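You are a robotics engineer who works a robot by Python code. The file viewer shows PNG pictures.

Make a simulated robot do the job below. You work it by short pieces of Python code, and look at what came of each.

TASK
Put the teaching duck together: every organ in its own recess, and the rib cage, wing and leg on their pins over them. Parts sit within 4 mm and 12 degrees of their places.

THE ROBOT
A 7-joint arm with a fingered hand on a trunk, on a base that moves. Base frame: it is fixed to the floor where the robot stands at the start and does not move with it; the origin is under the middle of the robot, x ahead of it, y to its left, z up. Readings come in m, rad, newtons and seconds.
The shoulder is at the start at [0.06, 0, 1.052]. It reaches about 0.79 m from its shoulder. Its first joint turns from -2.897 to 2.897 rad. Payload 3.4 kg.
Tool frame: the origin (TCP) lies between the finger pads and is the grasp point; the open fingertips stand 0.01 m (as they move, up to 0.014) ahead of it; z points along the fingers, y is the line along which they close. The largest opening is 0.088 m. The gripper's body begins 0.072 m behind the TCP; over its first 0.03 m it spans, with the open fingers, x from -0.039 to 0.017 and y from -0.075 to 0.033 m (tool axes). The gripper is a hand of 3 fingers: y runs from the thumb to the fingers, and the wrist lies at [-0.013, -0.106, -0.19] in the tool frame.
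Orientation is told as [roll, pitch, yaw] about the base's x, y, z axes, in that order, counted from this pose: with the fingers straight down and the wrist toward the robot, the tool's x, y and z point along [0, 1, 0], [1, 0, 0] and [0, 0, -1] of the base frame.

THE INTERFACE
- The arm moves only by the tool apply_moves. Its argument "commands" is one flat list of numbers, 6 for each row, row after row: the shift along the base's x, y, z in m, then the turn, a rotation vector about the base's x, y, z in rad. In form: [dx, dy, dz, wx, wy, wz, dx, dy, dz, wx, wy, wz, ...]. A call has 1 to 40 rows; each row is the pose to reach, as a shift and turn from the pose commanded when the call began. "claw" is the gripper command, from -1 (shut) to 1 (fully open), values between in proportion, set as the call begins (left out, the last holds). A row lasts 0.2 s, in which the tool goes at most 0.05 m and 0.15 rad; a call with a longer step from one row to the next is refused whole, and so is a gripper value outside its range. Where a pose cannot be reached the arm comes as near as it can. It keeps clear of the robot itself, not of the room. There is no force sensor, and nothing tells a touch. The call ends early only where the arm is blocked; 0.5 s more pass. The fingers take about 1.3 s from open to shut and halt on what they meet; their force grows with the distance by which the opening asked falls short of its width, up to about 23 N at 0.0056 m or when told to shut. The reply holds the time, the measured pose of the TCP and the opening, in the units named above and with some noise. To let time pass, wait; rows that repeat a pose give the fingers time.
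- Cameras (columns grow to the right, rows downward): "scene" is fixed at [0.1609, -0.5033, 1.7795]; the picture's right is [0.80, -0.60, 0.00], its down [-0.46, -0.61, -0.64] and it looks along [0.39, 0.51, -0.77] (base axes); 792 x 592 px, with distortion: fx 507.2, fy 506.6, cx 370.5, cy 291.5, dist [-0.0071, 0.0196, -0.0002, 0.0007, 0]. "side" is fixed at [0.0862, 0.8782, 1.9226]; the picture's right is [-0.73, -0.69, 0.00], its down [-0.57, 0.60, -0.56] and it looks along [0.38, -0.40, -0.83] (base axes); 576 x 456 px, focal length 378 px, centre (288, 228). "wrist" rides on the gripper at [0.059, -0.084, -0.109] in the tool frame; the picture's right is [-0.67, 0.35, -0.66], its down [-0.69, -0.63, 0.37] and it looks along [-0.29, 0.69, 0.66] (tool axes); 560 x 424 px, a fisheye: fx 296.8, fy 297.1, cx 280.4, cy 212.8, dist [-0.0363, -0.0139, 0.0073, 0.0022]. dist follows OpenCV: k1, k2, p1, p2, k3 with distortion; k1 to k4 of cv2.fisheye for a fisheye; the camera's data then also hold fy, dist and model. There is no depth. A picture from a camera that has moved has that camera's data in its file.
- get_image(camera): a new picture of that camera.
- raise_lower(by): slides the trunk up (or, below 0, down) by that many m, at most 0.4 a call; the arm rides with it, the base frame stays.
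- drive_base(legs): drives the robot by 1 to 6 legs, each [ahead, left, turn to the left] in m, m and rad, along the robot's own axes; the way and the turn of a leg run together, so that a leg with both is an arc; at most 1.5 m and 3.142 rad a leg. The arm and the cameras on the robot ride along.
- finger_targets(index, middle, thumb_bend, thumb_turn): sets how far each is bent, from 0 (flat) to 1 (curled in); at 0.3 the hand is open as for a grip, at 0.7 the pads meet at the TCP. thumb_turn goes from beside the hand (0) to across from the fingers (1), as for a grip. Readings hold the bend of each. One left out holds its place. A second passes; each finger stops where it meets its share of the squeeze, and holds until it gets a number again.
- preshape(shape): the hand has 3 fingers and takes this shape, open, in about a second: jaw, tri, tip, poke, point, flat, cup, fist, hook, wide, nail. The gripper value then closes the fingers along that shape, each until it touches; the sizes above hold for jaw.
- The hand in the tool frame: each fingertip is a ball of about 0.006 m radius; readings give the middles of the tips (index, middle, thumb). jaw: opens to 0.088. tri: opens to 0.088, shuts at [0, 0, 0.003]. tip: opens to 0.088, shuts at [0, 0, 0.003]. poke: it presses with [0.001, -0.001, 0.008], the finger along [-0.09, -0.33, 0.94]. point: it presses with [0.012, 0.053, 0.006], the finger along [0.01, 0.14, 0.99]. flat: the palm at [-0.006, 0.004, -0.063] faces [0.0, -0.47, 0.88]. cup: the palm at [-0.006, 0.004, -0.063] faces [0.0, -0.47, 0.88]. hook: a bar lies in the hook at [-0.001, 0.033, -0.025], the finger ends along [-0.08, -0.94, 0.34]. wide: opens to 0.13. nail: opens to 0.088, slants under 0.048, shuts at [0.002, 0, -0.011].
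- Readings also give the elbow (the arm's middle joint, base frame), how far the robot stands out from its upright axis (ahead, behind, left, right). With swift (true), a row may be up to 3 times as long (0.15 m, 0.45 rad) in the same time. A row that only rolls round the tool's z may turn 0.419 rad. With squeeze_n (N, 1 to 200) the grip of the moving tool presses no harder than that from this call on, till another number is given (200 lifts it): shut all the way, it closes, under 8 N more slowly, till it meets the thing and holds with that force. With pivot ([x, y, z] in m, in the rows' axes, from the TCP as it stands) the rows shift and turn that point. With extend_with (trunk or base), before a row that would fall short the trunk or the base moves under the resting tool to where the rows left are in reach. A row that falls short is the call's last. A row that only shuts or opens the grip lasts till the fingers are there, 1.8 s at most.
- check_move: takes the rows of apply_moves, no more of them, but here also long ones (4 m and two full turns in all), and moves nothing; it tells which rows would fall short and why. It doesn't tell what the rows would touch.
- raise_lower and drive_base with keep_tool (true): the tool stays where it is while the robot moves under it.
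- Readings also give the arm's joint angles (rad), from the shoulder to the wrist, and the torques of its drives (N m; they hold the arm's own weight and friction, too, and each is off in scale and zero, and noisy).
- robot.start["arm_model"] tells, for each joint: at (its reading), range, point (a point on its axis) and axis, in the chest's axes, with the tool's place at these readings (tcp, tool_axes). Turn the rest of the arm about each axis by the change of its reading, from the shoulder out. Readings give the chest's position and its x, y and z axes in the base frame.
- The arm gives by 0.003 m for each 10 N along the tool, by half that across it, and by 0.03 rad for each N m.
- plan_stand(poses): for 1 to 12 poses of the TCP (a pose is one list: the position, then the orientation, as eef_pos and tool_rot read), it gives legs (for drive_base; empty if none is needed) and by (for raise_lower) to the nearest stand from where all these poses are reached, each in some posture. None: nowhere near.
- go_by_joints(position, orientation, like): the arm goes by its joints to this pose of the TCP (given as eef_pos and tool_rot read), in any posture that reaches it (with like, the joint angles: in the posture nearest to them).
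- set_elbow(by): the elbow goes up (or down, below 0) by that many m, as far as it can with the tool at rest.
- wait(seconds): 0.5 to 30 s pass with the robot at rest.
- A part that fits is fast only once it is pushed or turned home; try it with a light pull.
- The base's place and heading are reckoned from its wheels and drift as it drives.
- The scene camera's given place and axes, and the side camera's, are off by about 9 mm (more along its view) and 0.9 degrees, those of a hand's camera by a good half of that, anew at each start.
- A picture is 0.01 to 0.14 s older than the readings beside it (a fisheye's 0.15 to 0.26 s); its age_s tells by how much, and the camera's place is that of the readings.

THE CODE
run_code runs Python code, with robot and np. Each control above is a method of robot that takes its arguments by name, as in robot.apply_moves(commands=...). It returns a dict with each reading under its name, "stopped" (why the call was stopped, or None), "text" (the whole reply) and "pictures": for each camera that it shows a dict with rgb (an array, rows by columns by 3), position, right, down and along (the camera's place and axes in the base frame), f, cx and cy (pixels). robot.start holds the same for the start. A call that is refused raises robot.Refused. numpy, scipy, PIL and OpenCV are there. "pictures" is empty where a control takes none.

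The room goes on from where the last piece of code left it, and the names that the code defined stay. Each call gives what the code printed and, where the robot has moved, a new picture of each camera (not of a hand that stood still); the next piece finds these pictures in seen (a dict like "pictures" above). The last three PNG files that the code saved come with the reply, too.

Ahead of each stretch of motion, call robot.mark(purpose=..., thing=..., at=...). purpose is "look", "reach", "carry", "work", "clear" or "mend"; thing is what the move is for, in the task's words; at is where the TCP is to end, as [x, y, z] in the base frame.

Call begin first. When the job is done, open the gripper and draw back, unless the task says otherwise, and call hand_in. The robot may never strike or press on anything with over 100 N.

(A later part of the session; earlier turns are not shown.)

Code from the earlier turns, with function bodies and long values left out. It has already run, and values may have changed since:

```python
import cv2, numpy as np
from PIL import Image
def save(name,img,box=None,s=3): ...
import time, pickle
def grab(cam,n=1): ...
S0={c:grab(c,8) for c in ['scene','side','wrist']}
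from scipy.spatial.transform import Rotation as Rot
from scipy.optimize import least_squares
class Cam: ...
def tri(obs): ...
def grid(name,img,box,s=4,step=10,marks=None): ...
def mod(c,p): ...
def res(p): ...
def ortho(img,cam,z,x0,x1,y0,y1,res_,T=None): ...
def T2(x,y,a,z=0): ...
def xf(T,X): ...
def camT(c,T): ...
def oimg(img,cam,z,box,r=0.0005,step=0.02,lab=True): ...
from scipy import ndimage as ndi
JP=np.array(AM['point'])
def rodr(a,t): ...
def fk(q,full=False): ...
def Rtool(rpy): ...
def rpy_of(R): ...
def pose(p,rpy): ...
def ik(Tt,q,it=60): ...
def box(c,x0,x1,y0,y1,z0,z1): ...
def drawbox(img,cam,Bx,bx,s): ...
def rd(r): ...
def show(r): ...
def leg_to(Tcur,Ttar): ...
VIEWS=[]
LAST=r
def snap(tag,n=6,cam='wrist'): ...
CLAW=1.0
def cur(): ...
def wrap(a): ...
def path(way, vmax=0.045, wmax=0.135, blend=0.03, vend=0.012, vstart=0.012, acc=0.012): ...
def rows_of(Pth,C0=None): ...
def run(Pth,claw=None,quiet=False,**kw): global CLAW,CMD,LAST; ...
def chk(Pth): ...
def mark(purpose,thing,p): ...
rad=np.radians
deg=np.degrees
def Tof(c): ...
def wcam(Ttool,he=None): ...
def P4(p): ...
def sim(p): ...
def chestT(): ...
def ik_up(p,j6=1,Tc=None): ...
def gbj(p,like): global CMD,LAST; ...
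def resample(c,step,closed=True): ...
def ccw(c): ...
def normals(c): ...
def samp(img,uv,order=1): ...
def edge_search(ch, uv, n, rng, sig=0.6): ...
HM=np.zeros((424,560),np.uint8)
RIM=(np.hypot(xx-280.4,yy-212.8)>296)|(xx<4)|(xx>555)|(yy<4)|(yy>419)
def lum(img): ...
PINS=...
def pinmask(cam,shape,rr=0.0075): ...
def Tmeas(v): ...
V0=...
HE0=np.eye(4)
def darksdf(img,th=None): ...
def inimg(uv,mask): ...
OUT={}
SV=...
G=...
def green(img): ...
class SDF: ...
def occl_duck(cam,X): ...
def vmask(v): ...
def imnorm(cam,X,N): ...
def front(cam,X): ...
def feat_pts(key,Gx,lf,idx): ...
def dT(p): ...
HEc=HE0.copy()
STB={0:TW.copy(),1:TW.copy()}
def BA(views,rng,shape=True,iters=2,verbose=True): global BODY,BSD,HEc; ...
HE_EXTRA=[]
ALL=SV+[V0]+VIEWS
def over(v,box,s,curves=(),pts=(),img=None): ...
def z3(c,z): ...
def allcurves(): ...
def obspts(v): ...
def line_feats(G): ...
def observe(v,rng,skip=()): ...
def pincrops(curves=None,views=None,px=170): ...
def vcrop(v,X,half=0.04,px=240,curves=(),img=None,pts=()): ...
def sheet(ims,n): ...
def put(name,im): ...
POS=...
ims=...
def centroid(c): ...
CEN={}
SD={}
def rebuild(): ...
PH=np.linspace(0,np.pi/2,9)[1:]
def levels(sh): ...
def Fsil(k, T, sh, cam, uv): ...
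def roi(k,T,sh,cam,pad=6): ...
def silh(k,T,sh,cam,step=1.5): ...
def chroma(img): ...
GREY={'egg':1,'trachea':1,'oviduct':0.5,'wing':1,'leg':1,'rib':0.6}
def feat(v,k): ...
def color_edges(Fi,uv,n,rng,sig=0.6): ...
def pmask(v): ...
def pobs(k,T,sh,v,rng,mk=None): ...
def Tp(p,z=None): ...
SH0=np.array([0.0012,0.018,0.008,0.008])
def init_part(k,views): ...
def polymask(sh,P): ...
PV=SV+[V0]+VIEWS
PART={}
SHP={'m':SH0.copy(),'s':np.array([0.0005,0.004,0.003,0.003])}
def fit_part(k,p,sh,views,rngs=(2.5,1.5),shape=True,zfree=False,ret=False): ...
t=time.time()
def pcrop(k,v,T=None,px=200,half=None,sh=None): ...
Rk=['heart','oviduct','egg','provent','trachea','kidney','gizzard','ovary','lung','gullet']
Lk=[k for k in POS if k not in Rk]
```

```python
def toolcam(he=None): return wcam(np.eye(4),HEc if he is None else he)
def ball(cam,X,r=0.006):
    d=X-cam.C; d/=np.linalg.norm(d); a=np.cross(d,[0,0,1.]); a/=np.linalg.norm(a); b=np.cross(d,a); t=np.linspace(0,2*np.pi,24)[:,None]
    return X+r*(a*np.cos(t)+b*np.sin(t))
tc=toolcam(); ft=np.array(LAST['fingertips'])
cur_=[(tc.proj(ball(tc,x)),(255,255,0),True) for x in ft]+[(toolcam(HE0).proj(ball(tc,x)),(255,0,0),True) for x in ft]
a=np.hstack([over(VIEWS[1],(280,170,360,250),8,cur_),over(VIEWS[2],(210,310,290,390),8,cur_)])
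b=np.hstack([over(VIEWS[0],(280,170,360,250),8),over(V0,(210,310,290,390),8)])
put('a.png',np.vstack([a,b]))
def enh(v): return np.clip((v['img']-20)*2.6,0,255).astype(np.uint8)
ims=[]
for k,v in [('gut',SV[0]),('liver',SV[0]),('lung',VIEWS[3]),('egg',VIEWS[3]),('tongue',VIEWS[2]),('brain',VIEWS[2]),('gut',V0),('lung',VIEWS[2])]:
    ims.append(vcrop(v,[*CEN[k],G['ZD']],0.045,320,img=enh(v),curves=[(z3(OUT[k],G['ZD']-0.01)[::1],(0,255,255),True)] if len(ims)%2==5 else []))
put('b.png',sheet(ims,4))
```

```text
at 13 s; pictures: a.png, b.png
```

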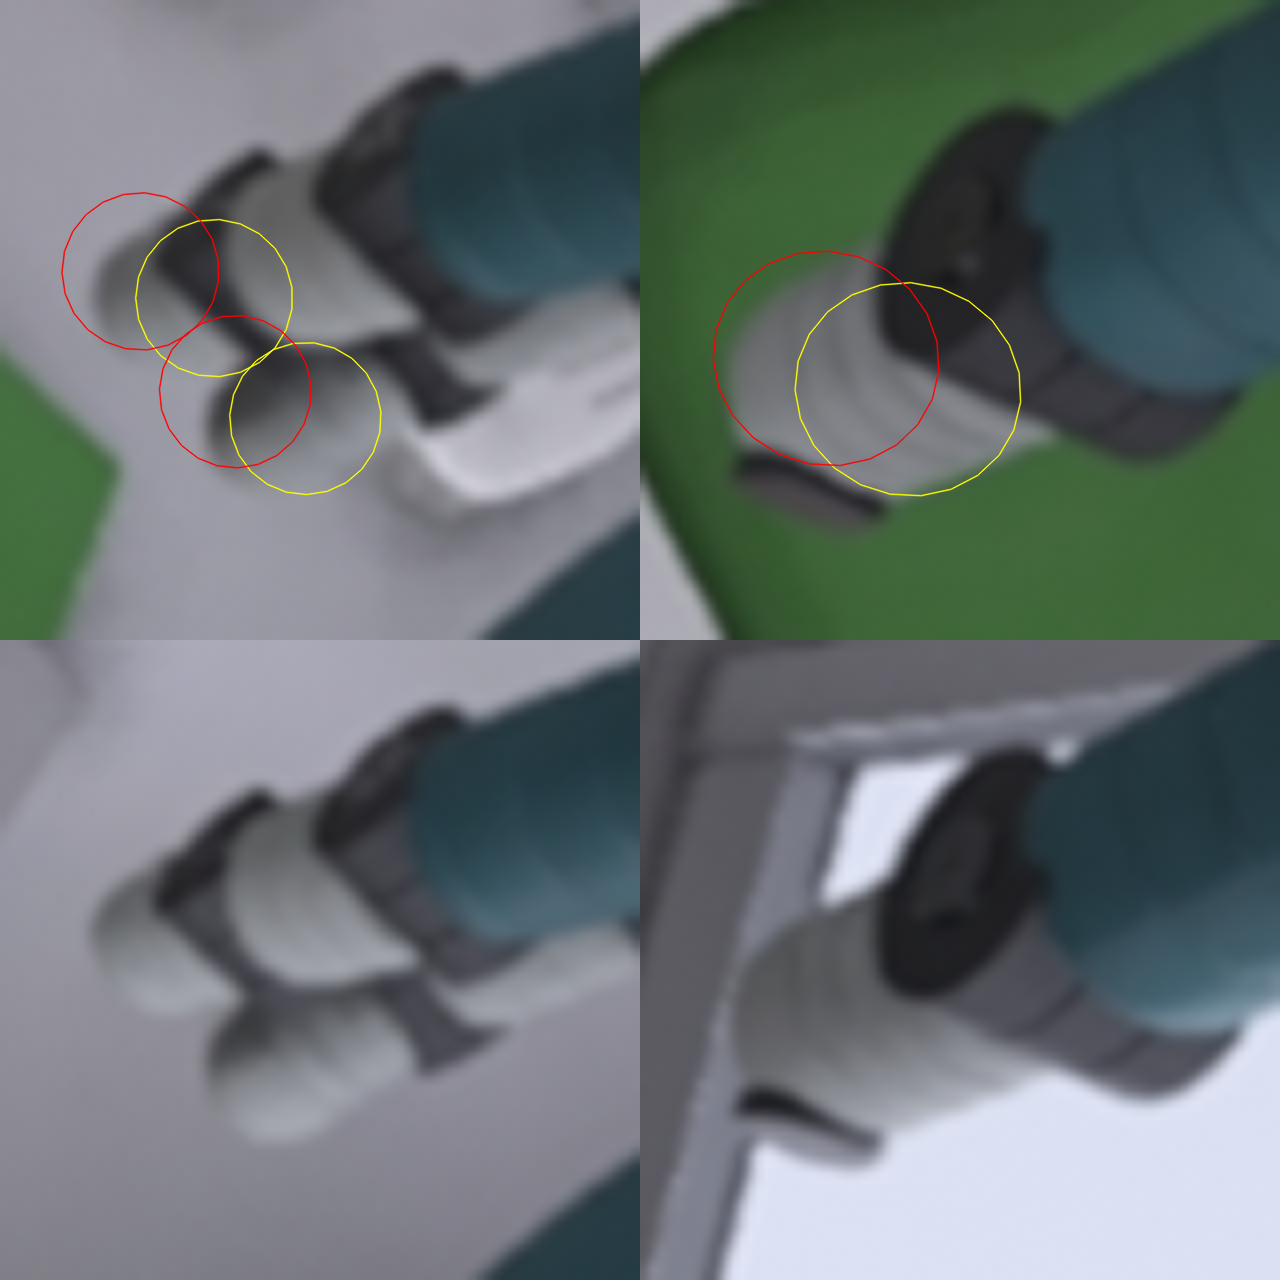

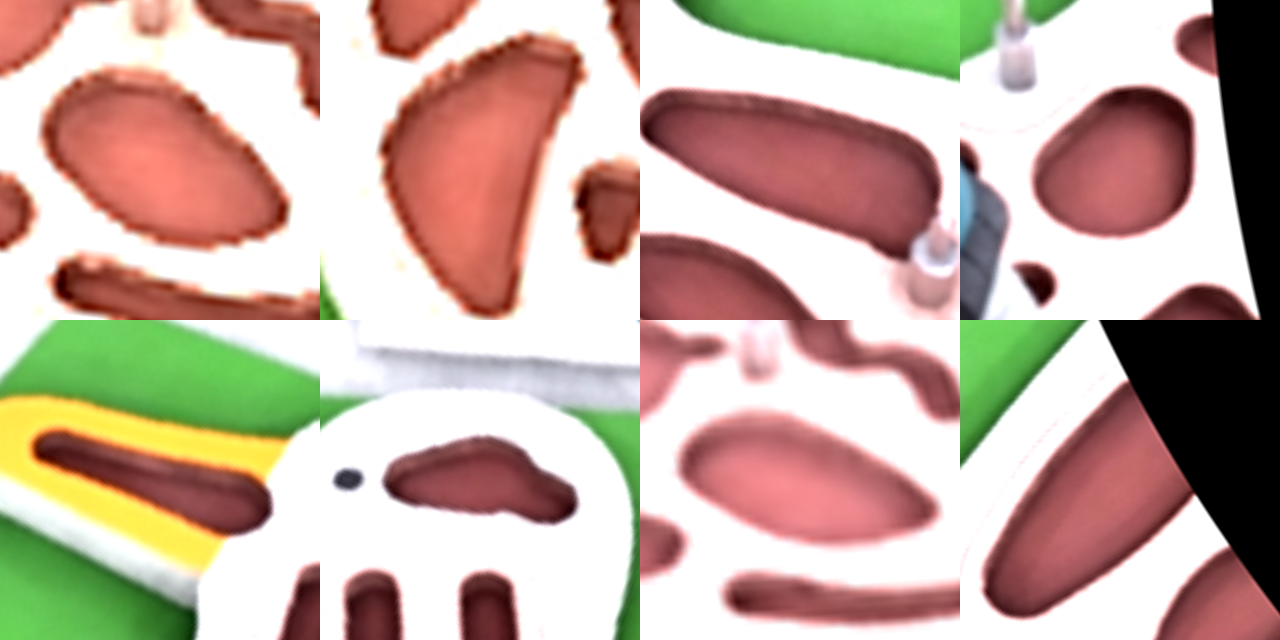

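```python
TIPOBS=[(ft[0],(301.0,206.4)),(ft[1],(314.9,222.6)),(ft[2],(233.6,357.0))]
HE_EXTRA[:]=[lambda he: np.concatenate([(toolcam(he).proj(x)-uv)/2.0 for x,uv in TIPOBS])]
# pins from the crops (px in the 200 px tiles): foot centre and tip
def crop_ray(v,X,half,px,q):
    c=v['cam']; d=X-c.C; d/=np.linalg.norm(d); rt=np.cross(d,[0,0,1.]); rt/=np.linalg.norm(rt); up=np.cross(rt,d)
    a=(np.array(q,float)/(px-1)*2-1)*half; return c.proj(X+rt*a[0]-up*a[1])
pv=[SV[0],SV[1],V0,VIEWS[1],VIEWS[2],VIEWS[3]]
tips={'rib1':{0:(116,40),1:(74,58),4:(77,74),5:(110,42)},'rib2':{0:(107,45),1:(87,62),5:(96,55)},'wing1':{0:(107,42),1:(84,55),3:(113,61),5:(90,50)},'wing2':{0:(102,42),1:(82,62),2:(96,32),3:(78,66),5:(78,48)},'leg1':{0:(104,48),2:(102,40),5:(82,62)},'leg2':{0:(95,52),1:(102,62),2:(95,48)}}
for k,d in tips.items():
    X=np.array([*PINS[k],G['ZD']+0.018]); Y,e=tri([(pv[i]['cam'],crop_ray(pv[i],X,0.028,200,q)) for i,q in d.items()]); print(k,Y,round(Y[2]-G['ZD'],4),e); tips[k]=Y
for k in PINS: PINS[k]=list(tips[k][:2])
ex=[v.pop('extra') for v in SV]
for i in range(3): BA(ALL,1.5,verbose=i==2)
for v,e in zip(SV,ex): v['extra']=e
print(HE_EXTRA[0](HEc)*2)
rebuild()
SHP['m']=np.array([0.0015,0.014,0.008,0.008]); SHP['s']=np.array([0.0003,0.002,0.0015,0.0015])
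for k in POS:
    x,e,n=fit_part(k,PART[k]['p'],SHP['m'],PV,(2.5,1.5)); PART[k].update(p=x[:3],sh=x[3:7]); print(k,x[:2].round(4),round(deg(x[2]),1),round(e,2),(x[3:7]*1000).round(1))
```

```text
rib1 [0.2217 0.1063 0.8677] 0.0365 [array([-0. , -0.1]), array([0.2, 0.1]), array([-0.2, -0.6]), array([0.7, 0.2])]
rib2 [0.2264 0.0052 0.8675] 0.0363 [array([-0.1,  0.1]), array([-0. , -0.1]), array([ 0.1, -0.3])]
wing1 [ 0.2422 -0.0621  0.8683] 0.0371 [array([0.1, 0.2]), array([0. , 0.1]), array([-0.6, -0.4]), array([ 0.6, -0.2])]
wing2 [ 0.2558 -0.1898  0.8677] 0.0365 [array([-0.1, -0.1]), array([-0.2, -0.2]), array([-0.1,  0.3]), array([-0.8,  0.5]), array([0.2, 0.1])]
leg1 [ 0.1911 -0.0747  0.8665] 0.0353 [array([ 0.1, -0.2]), array([0., 0.]), array([-0.5,  0.3])]
leg2 [ 0.0612 -0.0868  0.8689] 0.0377 [array([0. , 0.3]), array([-0., -0.]), array([-0. , -0.3])]
[('scene', 2650, 0.054), ('side', 2654, 0.073), ('start', 1152, 0.056), ('R1 high', 867, 0.057), ('lookA', 868, 0.033), ('lookC', 1038, 0.036), ('lookB', 2126, 0.04)]
{'ZD': np.float64(0.8336), 'ZB': np.float64(0.8147), 'ZT': np.float64(0.8053), 'bx0': np.float64(0.027), 'bx1': np.float64(0.443), 'by0': np.float64(-0.3069), 'by1': np.float64(0.3069), 'lx0': np.float64(0.3747), 'lx1': np.float64(0.4045), 'ly0': np.float64(-0.258), 'ly1': np.float64(-0.0594), 'ZL': np.float64(0.8159)}
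HE t [ 0.0617 -0.083  -0.1097] rot(tool) [ 0.0106 -0.0043 -0.0089] bias [[-0.3, 0.28, -0.03], [-0.09, 0.08, -0.02], [-0.16, 0.1, -0.04]]
sd HE t [0.0008 0.0009 0.0012] rot [0.0015 0.0011 0.0014]
stand 0 [-0.0004 -0.0023] 0.0022478479268402203
stand 1 [ 0.0044 -0.0032] -0.0029141465744977916
[ 0.1626  0.5515 -2.1841 -0.6634  2.6384  0.2478]
heart [ 0.0689 -0.367 ] -42.0 0.17 [ 1.4 14.5  8.4  6.1]
oviduct [ 0.0694 -0.466 ] -101.5 0.27 [ 1.2 14.1  7.6  8.9]
egg [ 0.0623 -0.5983] -83.1 0.24 [ 1.4 14.7  8.   7.8]
provent [ 0.169  -0.4109] -147.9 0.17 [ 1.2 15.9  8.9  6.3]
trachea [ 0.2704 -0.4574] -66.3 0.29 [ 0.7 10.2  7.2 11.4]
kidney [ 0.4159 -0.4003] -120.4 0.26 [ 1.7 13.6  8.4  7.6]
gizzard [ 0.3828 -0.4961] -77.0 0.3 [ 1.8 13.7  7.3  8.9]
ovary [ 0.3985 -0.597 ] -63.5 0.28 [ 1.4 11.4  7.6 10. ]
lung [ 0.6098 -0.2838] -102.1 0.25 [ 0.7 11.9  7.7  9.3]
gullet [ 0.5731 -0.5609] 158.9 0.22 [ 1.2 13.3  8.7  9.4]
brain [0.6051 0.5861] -62.3 0.21 [ 1.4 13.7  8.2  7.4]
caecum [0.5784 0.2881] -13.0 0.26 [ 0.9 16.9  8.1  6.4]
duodenum [0.4163 0.5903] -87.9 0.32 [ 0.9 11.9  7.2  8.2]
gall [0.4029 0.4821] -172.0 0.23 [ 2.1 13.9  8.2  8. ]
cloaca [0.4182 0.3871] 3.1 0.23 [ 1.8 15.4  7.5  8.9]
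gut [0.3041 0.5075] -36.5 0.26 [ 1.  11.1  7.8  9.7]
tongue [0.2759 0.3591] 65.5 0.31 [ 1.4 14.3  3.2  8.1]
spleen [0.1558 0.3465] 25.0 0.27 [ 2.  14.9  7.4  9.2]
liver [0.1171 0.4408] 50.6 0.2 [ 1.9 12.9  8.1  7.9]
at 13 s; pictures: none, as the robot has not moved
```

```python
TB=STB[1].copy()
def shoulder():
    return xf(np.linalg.inv(TB)@chestT(),JP[1])
print('shoulder',shoulder())
FX=np.array([0.005,-0.009,0.0]); FS=np.array([1,1,-1.])
SLANT=np.radians([30,30,42]); FRAD=np.array([0.0063,0.0063,0.007])
def contacts(k,psi,s,c=0.0015,sd=None):
    # grip line along psi, s across from the centroid; gives ball middles, their distance along the line and wall normals
    sd=sd or SD[k]
    ey=np.array([np.cos(psi),np.sin(psi)]); ex=np.array([-np.sin(psi),np.cos(psi)]); t=np.arange(0.09,-0.05,-0.0005)
    P=(s+FX)[:,None,None]*ex+(FS[:,None]*t)[...,None]*ey; f=sd(P)+c-0.006; hit=f<0
    if not hit.any(1).all(): return None
    j=hit.argmax(1); i=np.arange(3); tt=t[j]+0.0005*(-f[i,j])/(f[i,j-1]-f[i,j]); B=(s+FX)[:,None]*ex+(FS*tt)[:,None]*ey
    n=np.stack([sd(B+e)-sd(B-e) for e in np.eye(2)*0.001],-1); n/=np.linalg.norm(n,axis=1,keepdims=True)+1e-12
    dev=np.arctan2(n@ex,(n@ey)*FS); y=FS*tt; mid=((y[0]+y[1])/2+y[2])/2
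    return dict(B=B,y=y-mid,dev=dev,c=s*ex+mid*ey,w=(y[0]+y[1])/2-y[2]-0.012,ey=ey,ex=ex)
def obst_dist(X,placed):
    # distance of points (z over the duck's face) to seated organs and pins
    d=np.full(X.shape[:-1],1.); z=X[...,2]
    for j in placed:
        if j not in SD or np.linalg.norm(X[...,:2].reshape(-1,2).mean(0)-CEN[j])>0.16: continue
        s=SD[j](X[...,:2]-CEN[j])+0.001+0.007; zz=z-0.007
        d=np.minimum(d,np.hypot(np.maximum(s,0),np.maximum(zz,0))-0.007)
    for j,p in PINS.items():
        rr=np.linalg.norm(X[...,:2]-p,axis=-1)
        d=np.minimum(d,np.hypot(np.maximum(rr-0.0056,0),np.maximum(z-0.018,0))); d=np.minimum(d,np.hypot(np.maximum(rr-0.004,0),np.maximum(z-0.038,0)))
    return d
def finger_pts(B,ey,zb,opn):
    h=np.arange(0,0.0451,0.005); out=np.minimum(h[None]*np.tan(SLANT)[:,None],0.016+h[None]*0.25)
    P=B[:,None,:]+(FS[:,None]*(opn+out))[...,None]*ey
    return np.concatenate([P,np.broadcast_to(zb+h,(3,len(h)))[...,None]],-1),FRAD[:,None]+h[None]*0.05
def reach(p,sh):
    ey=np.array([np.cos(p[3]),np.sin(p[3])]); ex=np.array([-ey[1],ey[0]]); w=np.r_[p[:2]-0.106*ey-0.013*ex,p[2]+0.19]-sh
    az=np.arctan2(w[1],w[0]); return np.linalg.norm(w),wrap(p[3]-az),az
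def to_pick(k,g,pp=None):
    pp=PART[k]['p'] if pp is None else pp
    return np.r_[xf(Tp(pp),[*g['c'],0])[:2],0,g['psi']+pp[2]]
def plan_grips(k,placed,sh1,sh2=None,smax=0.012,top=4,wmax=0.062,dmax=0.548,relmax=130,show=True):
    sh2=sh1 if sh2 is None else sh2; out=[]
    for psi in np.radians(np.arange(-180,180,5)):
        for s in np.arange(-smax,smax+1e-6,0.002)+0.001:
            g=contacts(k,psi,s)
            if g is None or g['w']>wmax or np.abs(g['dev']).max()>rad(40): continue
            g['psi']=psi; g['s']=s
            pk=to_pick(k,g); pk[2]=G['ZT']+0.02; pl=np.r_[CEN[k]+g['c'],G['ZD']+0.012,psi]
            d1,r1,a1=reach(pk,sh1); d2,r2,a2=reach(pl,sh2)
            if max(d1,d2)>dmax or min(d1,d2)<0.27 or max(abs(r1),abs(r2))>rad(relmax): continue
            X,rr=finger_pts(g['B']+CEN[k],g['ey'],0.008,0.002); cl=(obst_dist(X,placed)-rr).min(1)
            dv=np.degrees(g['dev']); dq=max(abs(dv[2]),abs(dv[0]+dv[1])/2,0.6*np.abs(dv).max())
            turn=abs(a2+r2-a1-r1)
            g.update(cl=cl,dq=dq,d=(d1,d2),rel=(deg(r1),deg(r2)),turn=deg(turn),yaw=(a1+r1,a2+r2))
            g['cost']=(dq/12)**2+(max(0,0.004-cl.min())/0.002)**2+((s-0.001)/0.012)**2+turn*0.15+(max(0,max(d1,d2)-0.52)/0.03)**2+(max(0,max(abs(r1),abs(r2))-1.7)/0.5)**2+(abs(g['y'][0]-g['y'][1])/0.006)**2+g['w']/0.06
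            out.append(g)
    out.sort(key=lambda g:g['cost']); sel=[]
    for g in out:
        if all(abs(wrap(g['psi']-h['psi']))>rad(20) for h in sel): sel.append(g)
        if len(sel)>=top: break
    if show:
        for g in sel: print(' ',k,'cost %.1f psi %d s %.0f w %.1f'%(g['cost'],round(deg(g['psi'])),g['s']*1000,g['w']*1000),'dev',deg(g['dev']).round(),'clear',(g['cl']*1000).round(1),'reach',np.round(g['d'],3),'rel',np.round(g['rel']),'turn %d'%g['turn'])
        if not sel: print(' ',k,'none')
    return sel
order=['heart','provent','oviduct','egg','trachea','gizzard','kidney','ovary']
t=time.time()
for i,k in enumerate(order): plan_grips(k,order[:i],shoulder(),top=3)
print(time.time()-t)
```

```text
shoulder [-0.122  -0.2461  1.1115]
  heart cost 3.2 psi 115 s -7 w 36.9 dev [ 18. -16. -13.] clear [67.  62.  18.3] reach [0.303 0.463] rel [124.  76.] turn 41
  heart cost 9.9 psi 90 s -9 w 39.6 dev [  5. -28. -34.] clear [60.7 50.2 29.6] reach [0.27  0.423] rel [104.  49.] turn 41
  provent cost 2.2 psi 155 s -1 w 29.2 dev [11.  3. -8.] clear [35.6 26.4 27.8] reach [0.285 0.516] rel [ 53. 123.] turn 147
  provent cost 3.7 psi 5 s 1 w 29.2 dev [ -4. -20.  14.] clear [29.7 34.7 43.6] reach [0.391 0.37 ] rel [-129.  -46.] turn 147
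  provent cost 7.5 psi 25 s -1 w 33.8 dev [-18. -34.  27.] clear [21.7 35.9 45.7] reach [0.357 0.351] rel [-112.  -21.] turn 147
  oviduct cost 10.8 psi -15 s -3 w 23.5 dev [ 37.   2. -37.] clear [25.8 40.3  4.3] reach [0.271 0.294] rel [-89. -50.] turn 101
  oviduct cost 11.8 psi 110 s -1 w 51.3 dev [ 32.  16. -34.] clear [ 2.2 16.3 30.1] reach [0.282 0.401] rel [ 79. 102.] turn 101
  oviduct cost 19.1 psi -45 s 11 w 27.9 dev [-9. 38. -6.] clear [15.6 38.7  1.9] reach [0.339 0.353] rel [-118.  -87.] turn 101
  egg cost 2.0 psi 40 s 5 w 42.5 dev [  8. -19.  12.] clear [16.8 20.4 53.8] reach [0.32  0.272] rel [27. 41.] turn 83
  egg cost 2.3 psi -65 s -1 w 55.2 dev [ 21. -18.  -5.] clear [18.6 32.3  7. ] reach [0.402 0.329] rel [-101.  -94.] turn 83
  egg cost 2.7 psi 120 s 1 w 54.9 dev [ 17. -12. -10.] clear [16.3  3.5 19.8] reach [0.45  0.407] rel [113. 123.] turn 83
  trachea cost 0.4 psi 90 s 3 w 11.8 dev [ 1. -3.  2.] clear [83.3 90.8 47.6] reach [0.412 0.522] rel [64. 52.] turn 66
  trachea cost 2.9 psi 70 s -7 w 13.4 dev [ 17.  13. -16.] clear [ 92.3 100.6  46.6] reach [0.391 0.504] rel [43. 31.] turn 66
  trachea cost 4.2 psi 110 s 11 w 12.3 dev [-12. -19.  16.] clear [69.4 82.7 51.2] reach [0.438 0.548] rel [85. 73.] turn 66
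  gizzard cost 1.7 psi 110 s 5 w 46.3 dev [ 9.  1. -1.] clear [57.2 41.   4.2] reach [0.534 0.358] rel [70. 91.] turn 77
  gizzard cost 1.7 psi 5 s 3 w 57.1 dev [  9. -11.   9.] clear [19.1 20.3 48.9] reach [0.495 0.272] rel [-54. -41.] turn 77
  gizzard cost 1.8 psi 55 s 1 w 56.4 dev [ 15. -13. -10.] clear [21.  11.1 35.6] reach [0.469 0.273] rel [ 7. 29.] turn 77
  kidney cost 11.3 psi 20 s -11 w 23.4 dev [ -9. -17.  35.] clear [39.6 44.7  9.7] reach [0.545 0.301] rel [-96.   7.] turn 120
  kidney cost 12.4 psi 135 s 13 w 31.5 dev [ 30.  36. -33.] clear [ 6.1  7.8 28. ] reach [0.471 0.473] rel [ 38. 129.] turn 120
  kidney cost 18.7 psi 40 s -11 w 32.5 dev [-35. -38.  32.] clear [37.7 43.2 -0.4] reach [0.505 0.315] rel [-76.  34.] turn 120
  ovary cost 1.5 psi 0 s 1 w 37.3 dev [-5.  8.  4.] clear [38.4 24.8 15.5] reach [0.541 0.344] rel [-34. -37.] turn 63
  ovary cost 2.1 psi 20 s -3 w 40.6 dev [-10.   4.   6.] clear [42.5 29.   7.4] reach [0.528 0.33 ] rel [-10. -10.] turn 63
  ovary cost 4.2 psi 40 s 3 w 44.3 dev [ 17. -25.  15.] clear [33.2 43.7  1.6] reach [0.534 0.337] rel [14. 15.] turn 63
7.089202165603638
at 13 s; pictures: none, as the robot has not moved
```

```python
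import inspect
for v in VIEWS:
    Tt=TB@Tof(v['cam'])@np.linalg.inv(HEc)
    for nm,Tm in (('cmd',v['cmd']),('read',pose(v['read']['eef_pos'],v['read']['tool_rot'])),('pic',Tof(v['cam0'])@np.linalg.inv(HE0))):
        print(v['tag'],nm,((Tt[:3,3]-Tm[:3,3])*1000).round(1),(Rot.from_matrix(Tt[:3,:3]@Tm[:3,:3].T).as_rotvec()*1000).round(1))
def plan_grips(k,placed,sh1,sh2=None,smax=0.016,top=4,wmax=0.062,dmax=0.55,dmin=0.23,relmax=160,show=True,psis=None):
    sh2=sh1 if sh2 is None else sh2; out=[]
    for psi in np.radians(np.arange(-180,180,5) if psis is None else psis):
        for s in np.arange(-smax,smax+1e-6,0.002)+0.001:
            key=(k,round(deg(psi)),round(s*1e4))
            if key not in GC: GC[key]=contacts(k,psi,s)
            g=GC[key]
            if g is None or g['w']>wmax or np.abs(g['dev']).max()>rad(48): continue
            g=dict(g); g['psi']=psi; g['s']=s; g['k']=k
            pk=to_pick(k,g); pk[2]=G['ZT']+0.02; pl=np.r_[CEN[k]+g['c'],G['ZD']+0.012,psi]
            d1,r1,a1=reach(pk,sh1); d2,r2,a2=reach(pl,sh2)
            if max(d1,d2)>dmax or min(d1,d2)<dmin or max(abs(r1),abs(r2))>rad(relmax): continue
            X,rr=finger_pts(g['B']+CEN[k],g['ey'],0.008,0.002); cl=(obst_dist(X,placed)-rr).min(1)
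            dv=np.degrees(g['dev']); dq=max(abs(dv[2]),abs(dv[0]+dv[1])/2,0.5*np.abs(dv).max())
            turn=abs(a2+r2-a1-r1)
            g.update(cl=cl,dq=dq,d=(d1,d2),rel=(deg(r1),deg(r2)),turn=deg(turn),yaw=(a1+r1,a2+r2))
            g['cost']=(dq/10)**2+(max(0,0.004-cl.min())/0.002)**2+((s-0.001)/0.012)**2+turn*0.15+(max(0,max(d1,d2)-0.52)/0.03)**2+(max(0,0.28-min(d1,d2))/0.04)**2+(max(0,max(abs(r1),abs(r2))-1.8)/0.6)**2+(abs(g['y'][0]-g['y'][1])/0.006)**2+g['w']/0.06
            out.append(g)
    out.sort(key=lambda g:g['cost']); sel=[]
    for g in out:
        if all(abs(wrap(g['psi']-h['psi']))>rad(20) or abs(g['s']-h['s'])>0.012 for h in sel): sel.append(g)
        if len(sel)>=top: break
    if show:
        for g in sel: print(' ',k,'cost %.1f psi %d s %.0f w %.1f'%(g['cost'],round(deg(g['psi'])),g['s']*1000,g['w']*1000),'dev',deg(g['dev']).round(),'clear',(g['cl']*1000).round(1),'reach',np.round(g['d'],3),'rel',np.round(g['rel']),'turn %d'%g['turn'])
        if not sel: print(' ',k,'none')
    return sel
GC={}
def gripimg(g,placed=(),px=240,half=0.06):
    k=g['k']; im=np.full((px,px,3),255,np.uint8); f=lambda P:(((CEN[k]-np.atleast_2d(P))[:,::-1]/half*px/2+px/2)*16).astype(np.int32)
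    for j,c in OUT.items(): cv2.polylines(im,[f(c)],True,(0,0,0) if j==k else ((255,0,0) if j in placed else (190,190,190)),1,cv2.LINE_AA,4)
    for p in PINS.values(): cv2.circle(im,tuple(f(np.array(p))[0].tolist()),int(0.0055/half*px*8),(0,0,255),-1,cv2.LINE_AA,4)
    for b,col in zip(g['B'],[(0,160,0),(0,160,0),(255,120,0)]): cv2.circle(im,tuple(f(b+CEN[k])[0].tolist()),int(0.006/half*px*8),col,1,cv2.LINE_AA,4)
    cv2.putText(im,'%s %d %d'%(k,round(deg(g['psi'])),round(g['s']*1000)),(4,14),0,0.45,(0,0,0),1); return im
ims=[]
for k in ['heart','oviduct','kidney','egg']:
    pl=order[:order.index(k)]; ims+=[gripimg(g,pl) for g in plan_grips(k,pl,shoulder(),top=5)]
put('a.png',sheet(ims,5))
```

```text
R1 high cmd [ 0.7  1.4 -0.4] [-1.  -1.3  0.8]
R1 high read [ 0.7  1.4 -0.4] [0.7 0.1 1.2]
R1 high pic [-0.5  0.3  0.6] [-0.  -0.2 -0.7]
lookA cmd [0.4 0.7 0.2] [-5.6 -3.7  4.8]
lookA read [-0.  -0.3  1. ] [-1.8 -2.2 -1.4]
lookA pic [-0.3 -0.7  0.4] [-1.3 -0.4 -0.4]
lookC cmd [-0.7 -0.3 -1. ] [-1.8  2.6  2. ]
lookC read [ 0.4 -0.9 -0.5] [-3.  -0.3 -1.2]
lookC pic [-1.2 -1.1 -1. ] [-1.6 -0.5  0.7]
lookB cmd [ 1.2 -0.   0.8] [ 5.  -5.8  1.6]
lookB read [1.2 1.2 0.7] [1.6 0.4 1.4]
lookB pic [-0.2  0.1 -0.7] [2.9 1.  0.2]
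  heart cost 2.3 psi 130 s -3 w 35.4 dev [13. -3.  2.] clear [68.4 66.7 10.8] reach [0.318 0.486] rel [136.  91.] turn 41
  heart cost 3.5 psi -65 s 7 w 38.3 dev [-14.   8.  -6.] clear [14.1 28.1 65.2] reach [0.238 0.533] rel [-103. -128.] turn 41
  heart cost 3.6 psi 110 s -3 w 38.4 dev [ 27.  -8. -15.] clear [67.2 62.7 25.2] reach [0.294 0.45 ] rel [121.  71.] turn 41
  heart cost 4.5 psi 135 s 11 w 31.0 dev [14.  8. 13.] clear [71.6 68.8 20.9] reach [0.315 0.481] rel [142.  96.] turn 41
  heart cost 7.8 psi 90 s 3 w 45.4 dev [ 37.   2. -25.] clear [66.  59.5 42.2] reach [0.26  0.412] rel [106.  48.] turn 41
  oviduct cost 2.9 psi 130 s -15 w 17.7 dev [ 10. -12.   4.] clear [ 4.6 15.3 15.9] reach [0.328 0.438] rel [ 95. 117.] turn 101
  oviduct cost 3.2 psi -20 s -15 w 13.1 dev [  8. -17.   1.] clear [40.3 43.8 13.9] reach [0.268 0.296] rel [-92. -53.] turn 101
  oviduct cost 4.0 psi 5 s -11 w 13.2 dev [ 12. -22.   6.] clear [26.  39.9 22.2] reach [0.234 0.277] rel [-64. -21.] turn 101
  oviduct cost 6.0 psi 0 s 3 w 19.1 dev [-11.  14. -18.] clear [14.7 28.1  5.8] reach [0.251 0.281] rel [-73. -31.] turn 101
  oviduct cost 6.3 psi 110 s -15 w 17.6 dev [ 16. -39. -16.] clear [16.3  3.6 15.6] reach [0.299 0.411] rel [75. 99.] turn 101
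  kidney cost 4.9 psi 170 s 5 w 17.6 dev [ -5.   1. -11.] clear [ 5.8  5.9 41.3] reach [0.541 0.508] rel [ 77. 156.] turn 120
  kidney cost 6.3 psi 165 s -11 w 15.9 dev [11.  6. -8.] clear [ 6.4  8.5 37.5] reach [0.548 0.509] rel [ 71. 151.] turn 120
  kidney cost 10.3 psi 140 s 17 w 29.6 dev [ 24.  19. -24.] clear [ 6.9  6.1 27.9] reach [0.475 0.478] rel [ 44. 134.] turn 120
  kidney cost 14.9 psi 20 s -15 w 25.1 dev [-17. -18.  34.] clear [41.  45.2  6.2] reach [0.541 0.3  ] rel [-97.   7.] turn 120
  kidney cost 15.0 psi 45 s 17 w 27.2 dev [-12. -45.  30.] clear [23.3 32.1  5.6] reach [0.533 0.334] rel [-68.  32.] turn 120
  egg cost 1.9 psi 35 s 7 w 41.9 dev [ 12. -15.   7.] clear [17.6 19.7 51.9] reach [0.315 0.265] rel [20. 34.] turn 83
  egg cost 2.3 psi -65 s -1 w 55.2 dev [ 21. -18.  -5.] clear [18.6 32.3  7. ] reach [0.402 0.329] rel [-101.  -94.] turn 83
  egg cost 2.3 psi 10 s 7 w 41.9 dev [ 13. -14.   2.] clear [18.4  5.  42.6] reach [0.307 0.248] rel [-13.  -1.] turn 83
  egg cost 2.5 psi 120 s 1 w 54.9 dev [ 17. -12. -10.] clear [16.3  3.5 19.8] reach [0.45  0.407] rel [113. 123.] turn 83
  egg cost 3.2 psi -45 s -3 w 51.6 dev [ 28. -11. -13.] clear [ 7.5 21.6 22.1] reach [0.364 0.292] rel [-81. -73.] turn 83
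at 13 s; pictures: a.png
```

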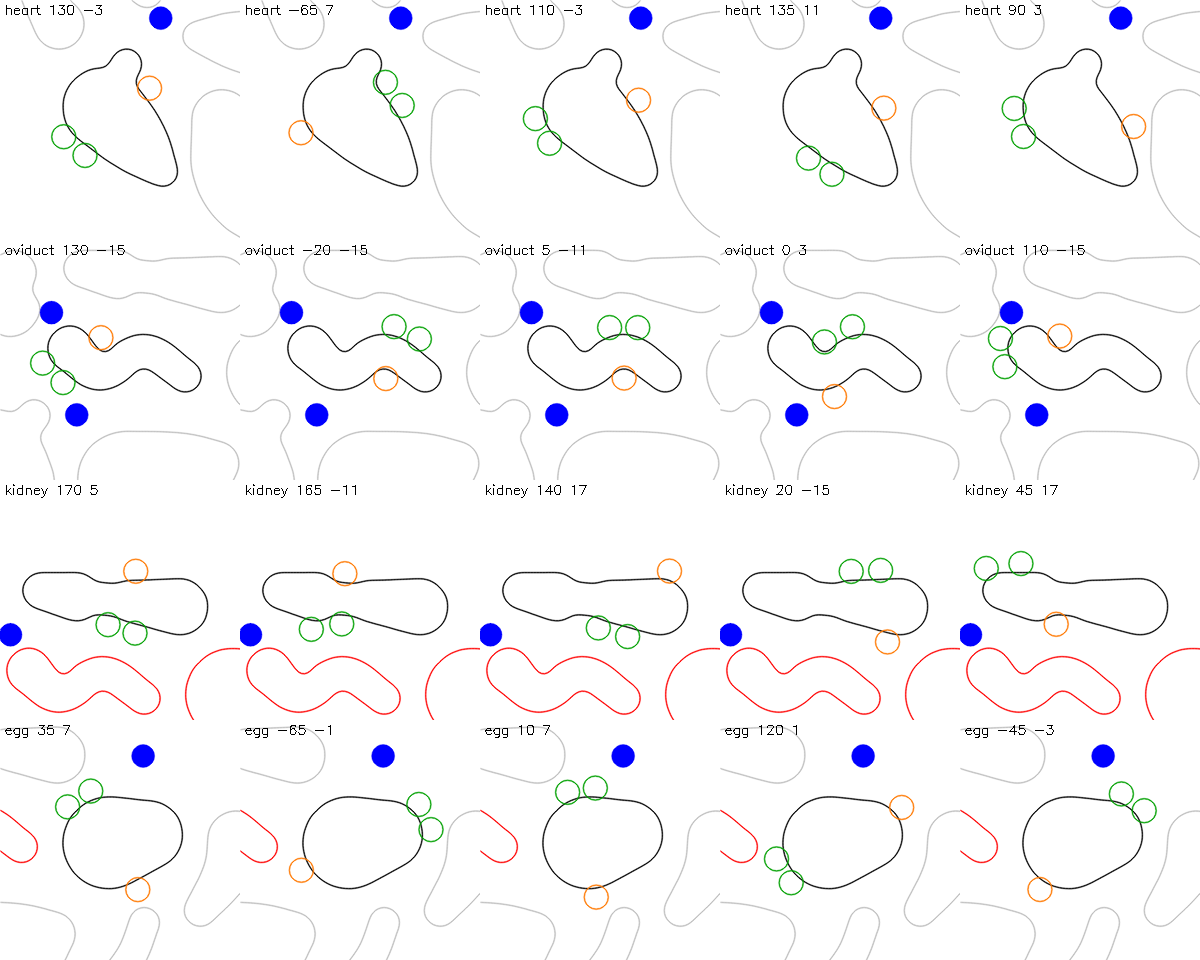

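```python
def nrm4(d): return np.maximum(np.linalg.norm(d[...,:3],axis=-1),np.abs(d[...,3]))
def timed(W,blend=0.025,vmax=0.046,wmax=0.138,vend=0.008,vstart=0.010,acc=0.010):
    k=vmax/wmax; Q=np.array(W,float)*[1,1,1,k]; s=np.r_[0,np.cumsum(nrm4(np.diff(Q,axis=0)))]
    n=max(3,int(s[-1]/0.001)+1); g=np.linspace(0,s[-1],n); Q=np.array([np.interp(g,s,Q[:,j]) for j in range(4)]).T
    m=min(int(blend/0.001),n-2)
    if m>1:
        E=np.vstack([2*Q[0]-Q[m:0:-1],Q,2*Q[-1]-Q[-2:-m-2:-1]]); ker=np.ones(2*m+1)/(2*m+1)
        Q=np.array([np.convolve(E[:,j],ker,'valid') for j in range(4)]).T
    s=np.r_[0,np.cumsum(nrm4(np.diff(Q,axis=0)))]; Lh=s[-1]
    g=np.linspace(0,Lh,600); v=np.minimum(vmax,np.minimum(np.sqrt(vstart**2+2*acc*g),np.sqrt(vend**2+2*acc*(Lh-g))))
    t=np.r_[0,np.cumsum(np.diff(g)/((v[1:]+v[:-1])/2))]; n=max(1,int(np.ceil(t[-1]-1e-6)))
    ss=np.interp(np.arange(1,n+1)/n*t[-1],t,g)
    return np.array([np.interp(ss,s,Q[:,j]) for j in range(4)]).T/[1,1,1,k]
def arc(p0,p1,rmin=0.30,mix=0.0):
    # the wrist goes round the shoulder; the hand's yaw keeps within half a turn of the arm's line
    sh=shoulder(); out=[]; pr=[]
    for p in (p0,p1):
        d,rel,az=reach(p,sh); ey=np.array([np.cos(p[3]),np.sin(p[3])]); ex=np.array([-ey[1],ey[0]])
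        pr.append((np.linalg.norm(p[:2]-0.106*ey-0.013*ex-sh[:2]),az,rel))
    pr=np.array(pr); y0=pr[0,1]+pr[0,2]; y1=pr[1,1]+pr[1,2]
    for u in np.linspace(0,1,41):
        r,az,rel=pr[0]+(pr[1]-pr[0])*u; r+=max(0,rmin-pr[:,0].mean())*4*u*(1-u); yw=az+rel
        ey=np.array([np.cos(yw),np.sin(yw)]); ex=np.array([-ey[1],ey[0]]); xy=sh[:2]+r*np.array([np.cos(az),np.sin(az)])+0.106*ey+0.013*ex
        xy=xy*(1-mix)+mix*(p0[:2]+(p1[:2]-p0[:2])*u); out.append([*xy,0,yw])
    return np.array(out)
def transit(p1,zc=0.92,p0=None,rmin=0.30,mix=0.0,z1=None,blend=0.025,**kw):
    p0=cur() if p0 is None else np.array(p0,float); p1=np.array(p1,float); A_=arc(p0,p1,rmin,mix)
    za=max(zc,p0[2]); zb=max(zc if z1 is None else z1,p1[2]); u=np.linspace(0,1,len(A_)); A_[:,2]=za+(zb-za)*u*u*(3-2*u)
    a=A_[0].copy(); a[2]=p0[2]; b=A_[-1].copy(); b[2]=p1[2]
    return timed(np.vstack([a,A_,b]),blend=blend,**kw)
def claw_of(w): return float(np.clip(2*w/0.088-1,-1,1))
def planview(Pth,name='p.png'):
    bx=(-0.25,0.72,-0.75,0.75); r=0.0015
    im=ortho(S0['side']['rgb'],SV[1]['cam'],0.815,*bx,r).copy(); f=lambda p:(int((bx[3]-p[1])/r),int((bx[1]-p[0])/r))
    for p in Pth:
        T=P4(p); cv2.circle(im,f(p),3,(255,0,0),-1); cv2.line(im,f(p),f(xf(T,[-0.013,-0.106,-0.19])),(0,0,255),1); cv2.circle(im,f(xf(T,HEc[:3,3])),2,(0,255,0),-1)
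    cv2.circle(im,f(shoulder()),8,(255,255,0),2); put(name,im)
K='heart'; PLACED=[]
g=plan_grips(K,PLACED,shoulder(),top=1)[0]; GR=g
pk=to_pick(K,g); pk[2]=G['ZT']+0.015+0.007+0.025
P_=transit(pk,zc=0.92,rmin=0.32); print(len(P_),P_[[0,len(P_)//2,-3,-2,-1]]); print(chk(P_)); planview(P_)
```

```text
heart cost 2.3 psi 130 s -3 w 35.4 dev [13. -3.  2.] clear [68.4 66.7 10.8] reach [0.318 0.486] rel [136.  91.] turn 41
15 [[ 0.2058 -0.0412  0.9597  0.308 ]
 [ 0.2141 -0.2538  0.9301  1.1191]
 [ 0.072  -0.3649  0.8867  1.536 ]
 [ 0.072  -0.3649  0.8648  1.536 ]
 [ 0.072  -0.3649  0.8523  1.536 ]]
every row is in reach
fingertips at the last pose, as now bent (base frame): [[0.479, -0.043, 0.85], [0.493, -0.039, 0.849], [0.504, -0.139, 0.851]]
at 13 s; pictures: scene, wrist, side, p.png
```

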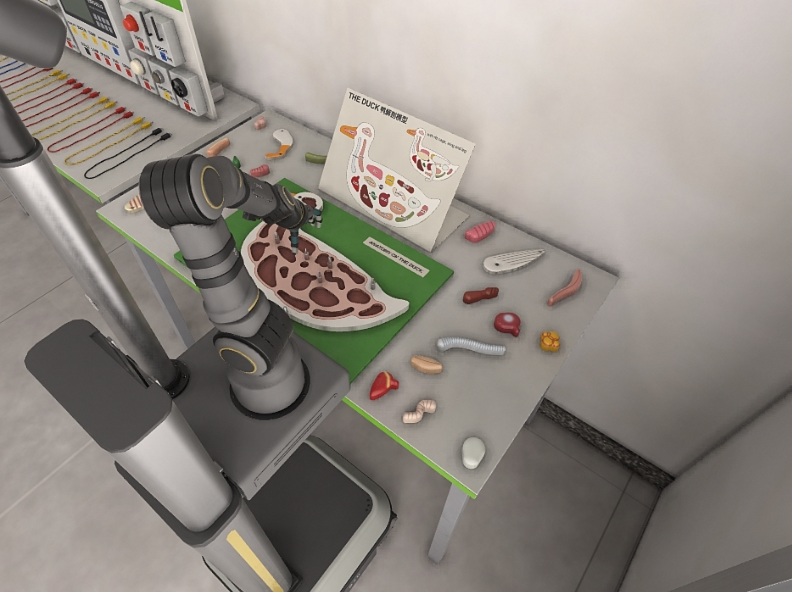

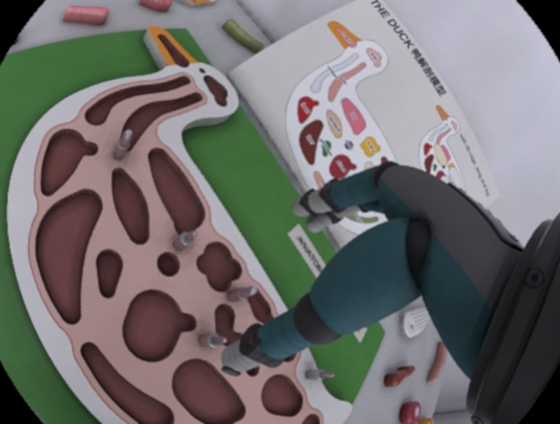

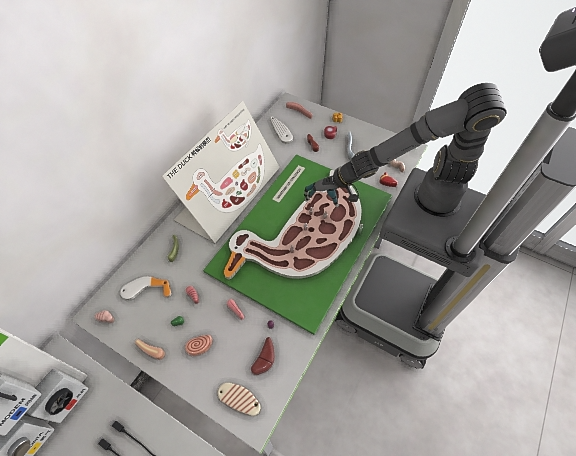

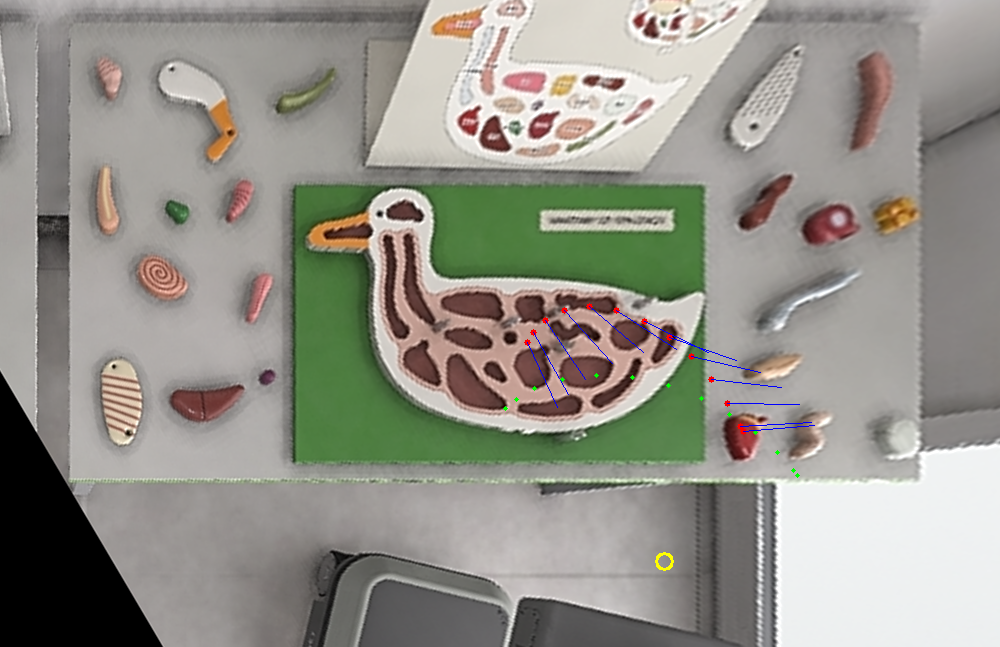

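```python
TIPS=[]
def snapc(tag,n=5):
    v=snap(tag,n); v['cam']=wcam(np.linalg.inv(TB)@Tmeas(v),HEc); v['tips']=np.array(LAST['fingertips']); v['placed']=list(PLACED); TIPS.append((CLAW,LAST['width'],v['tips'],LAST['bend'])); return v
mark('reach','heart',pk); r=run(P_,claw=claw_of(g['w']+0.022),squeeze_n=8)
v=snapc('hover heart'); print(r['fingertips'],r['bend'],r['elbow'])
tc=toolcam(); cur_=[(tc.proj(ball(tc,x)),(255,255,0),True) for x in v['tips']]+[(silh(K,Tp(PART[K]['p']),PART[K]['sh'],v['cam'])[0],(0,255,255),True)]
put('a.png',over(v,(120,120,440,424),4,cur_+allcurves()[-12:]))
```

```text
t 18.4 rows 15 stop None err mm [-0.3 -0.2  0.3] rot [ 0.001 -0.002  0.003] w 0.0582 q [1.726, 0.817, 0.916, 2.255, -0.243, 0.852, -2.161] chest z 1.1118
[[0.0056, 0.035, 0.0046], [-0.0083, 0.0345, 0.0031], [0.0001, -0.0343, 0.0029]] [0.44, 0.43, 0.44, 0.99] [0.3195, -0.2199, 1.2753]
at 18 s; pictures: scene, wrist, side, a.png
```

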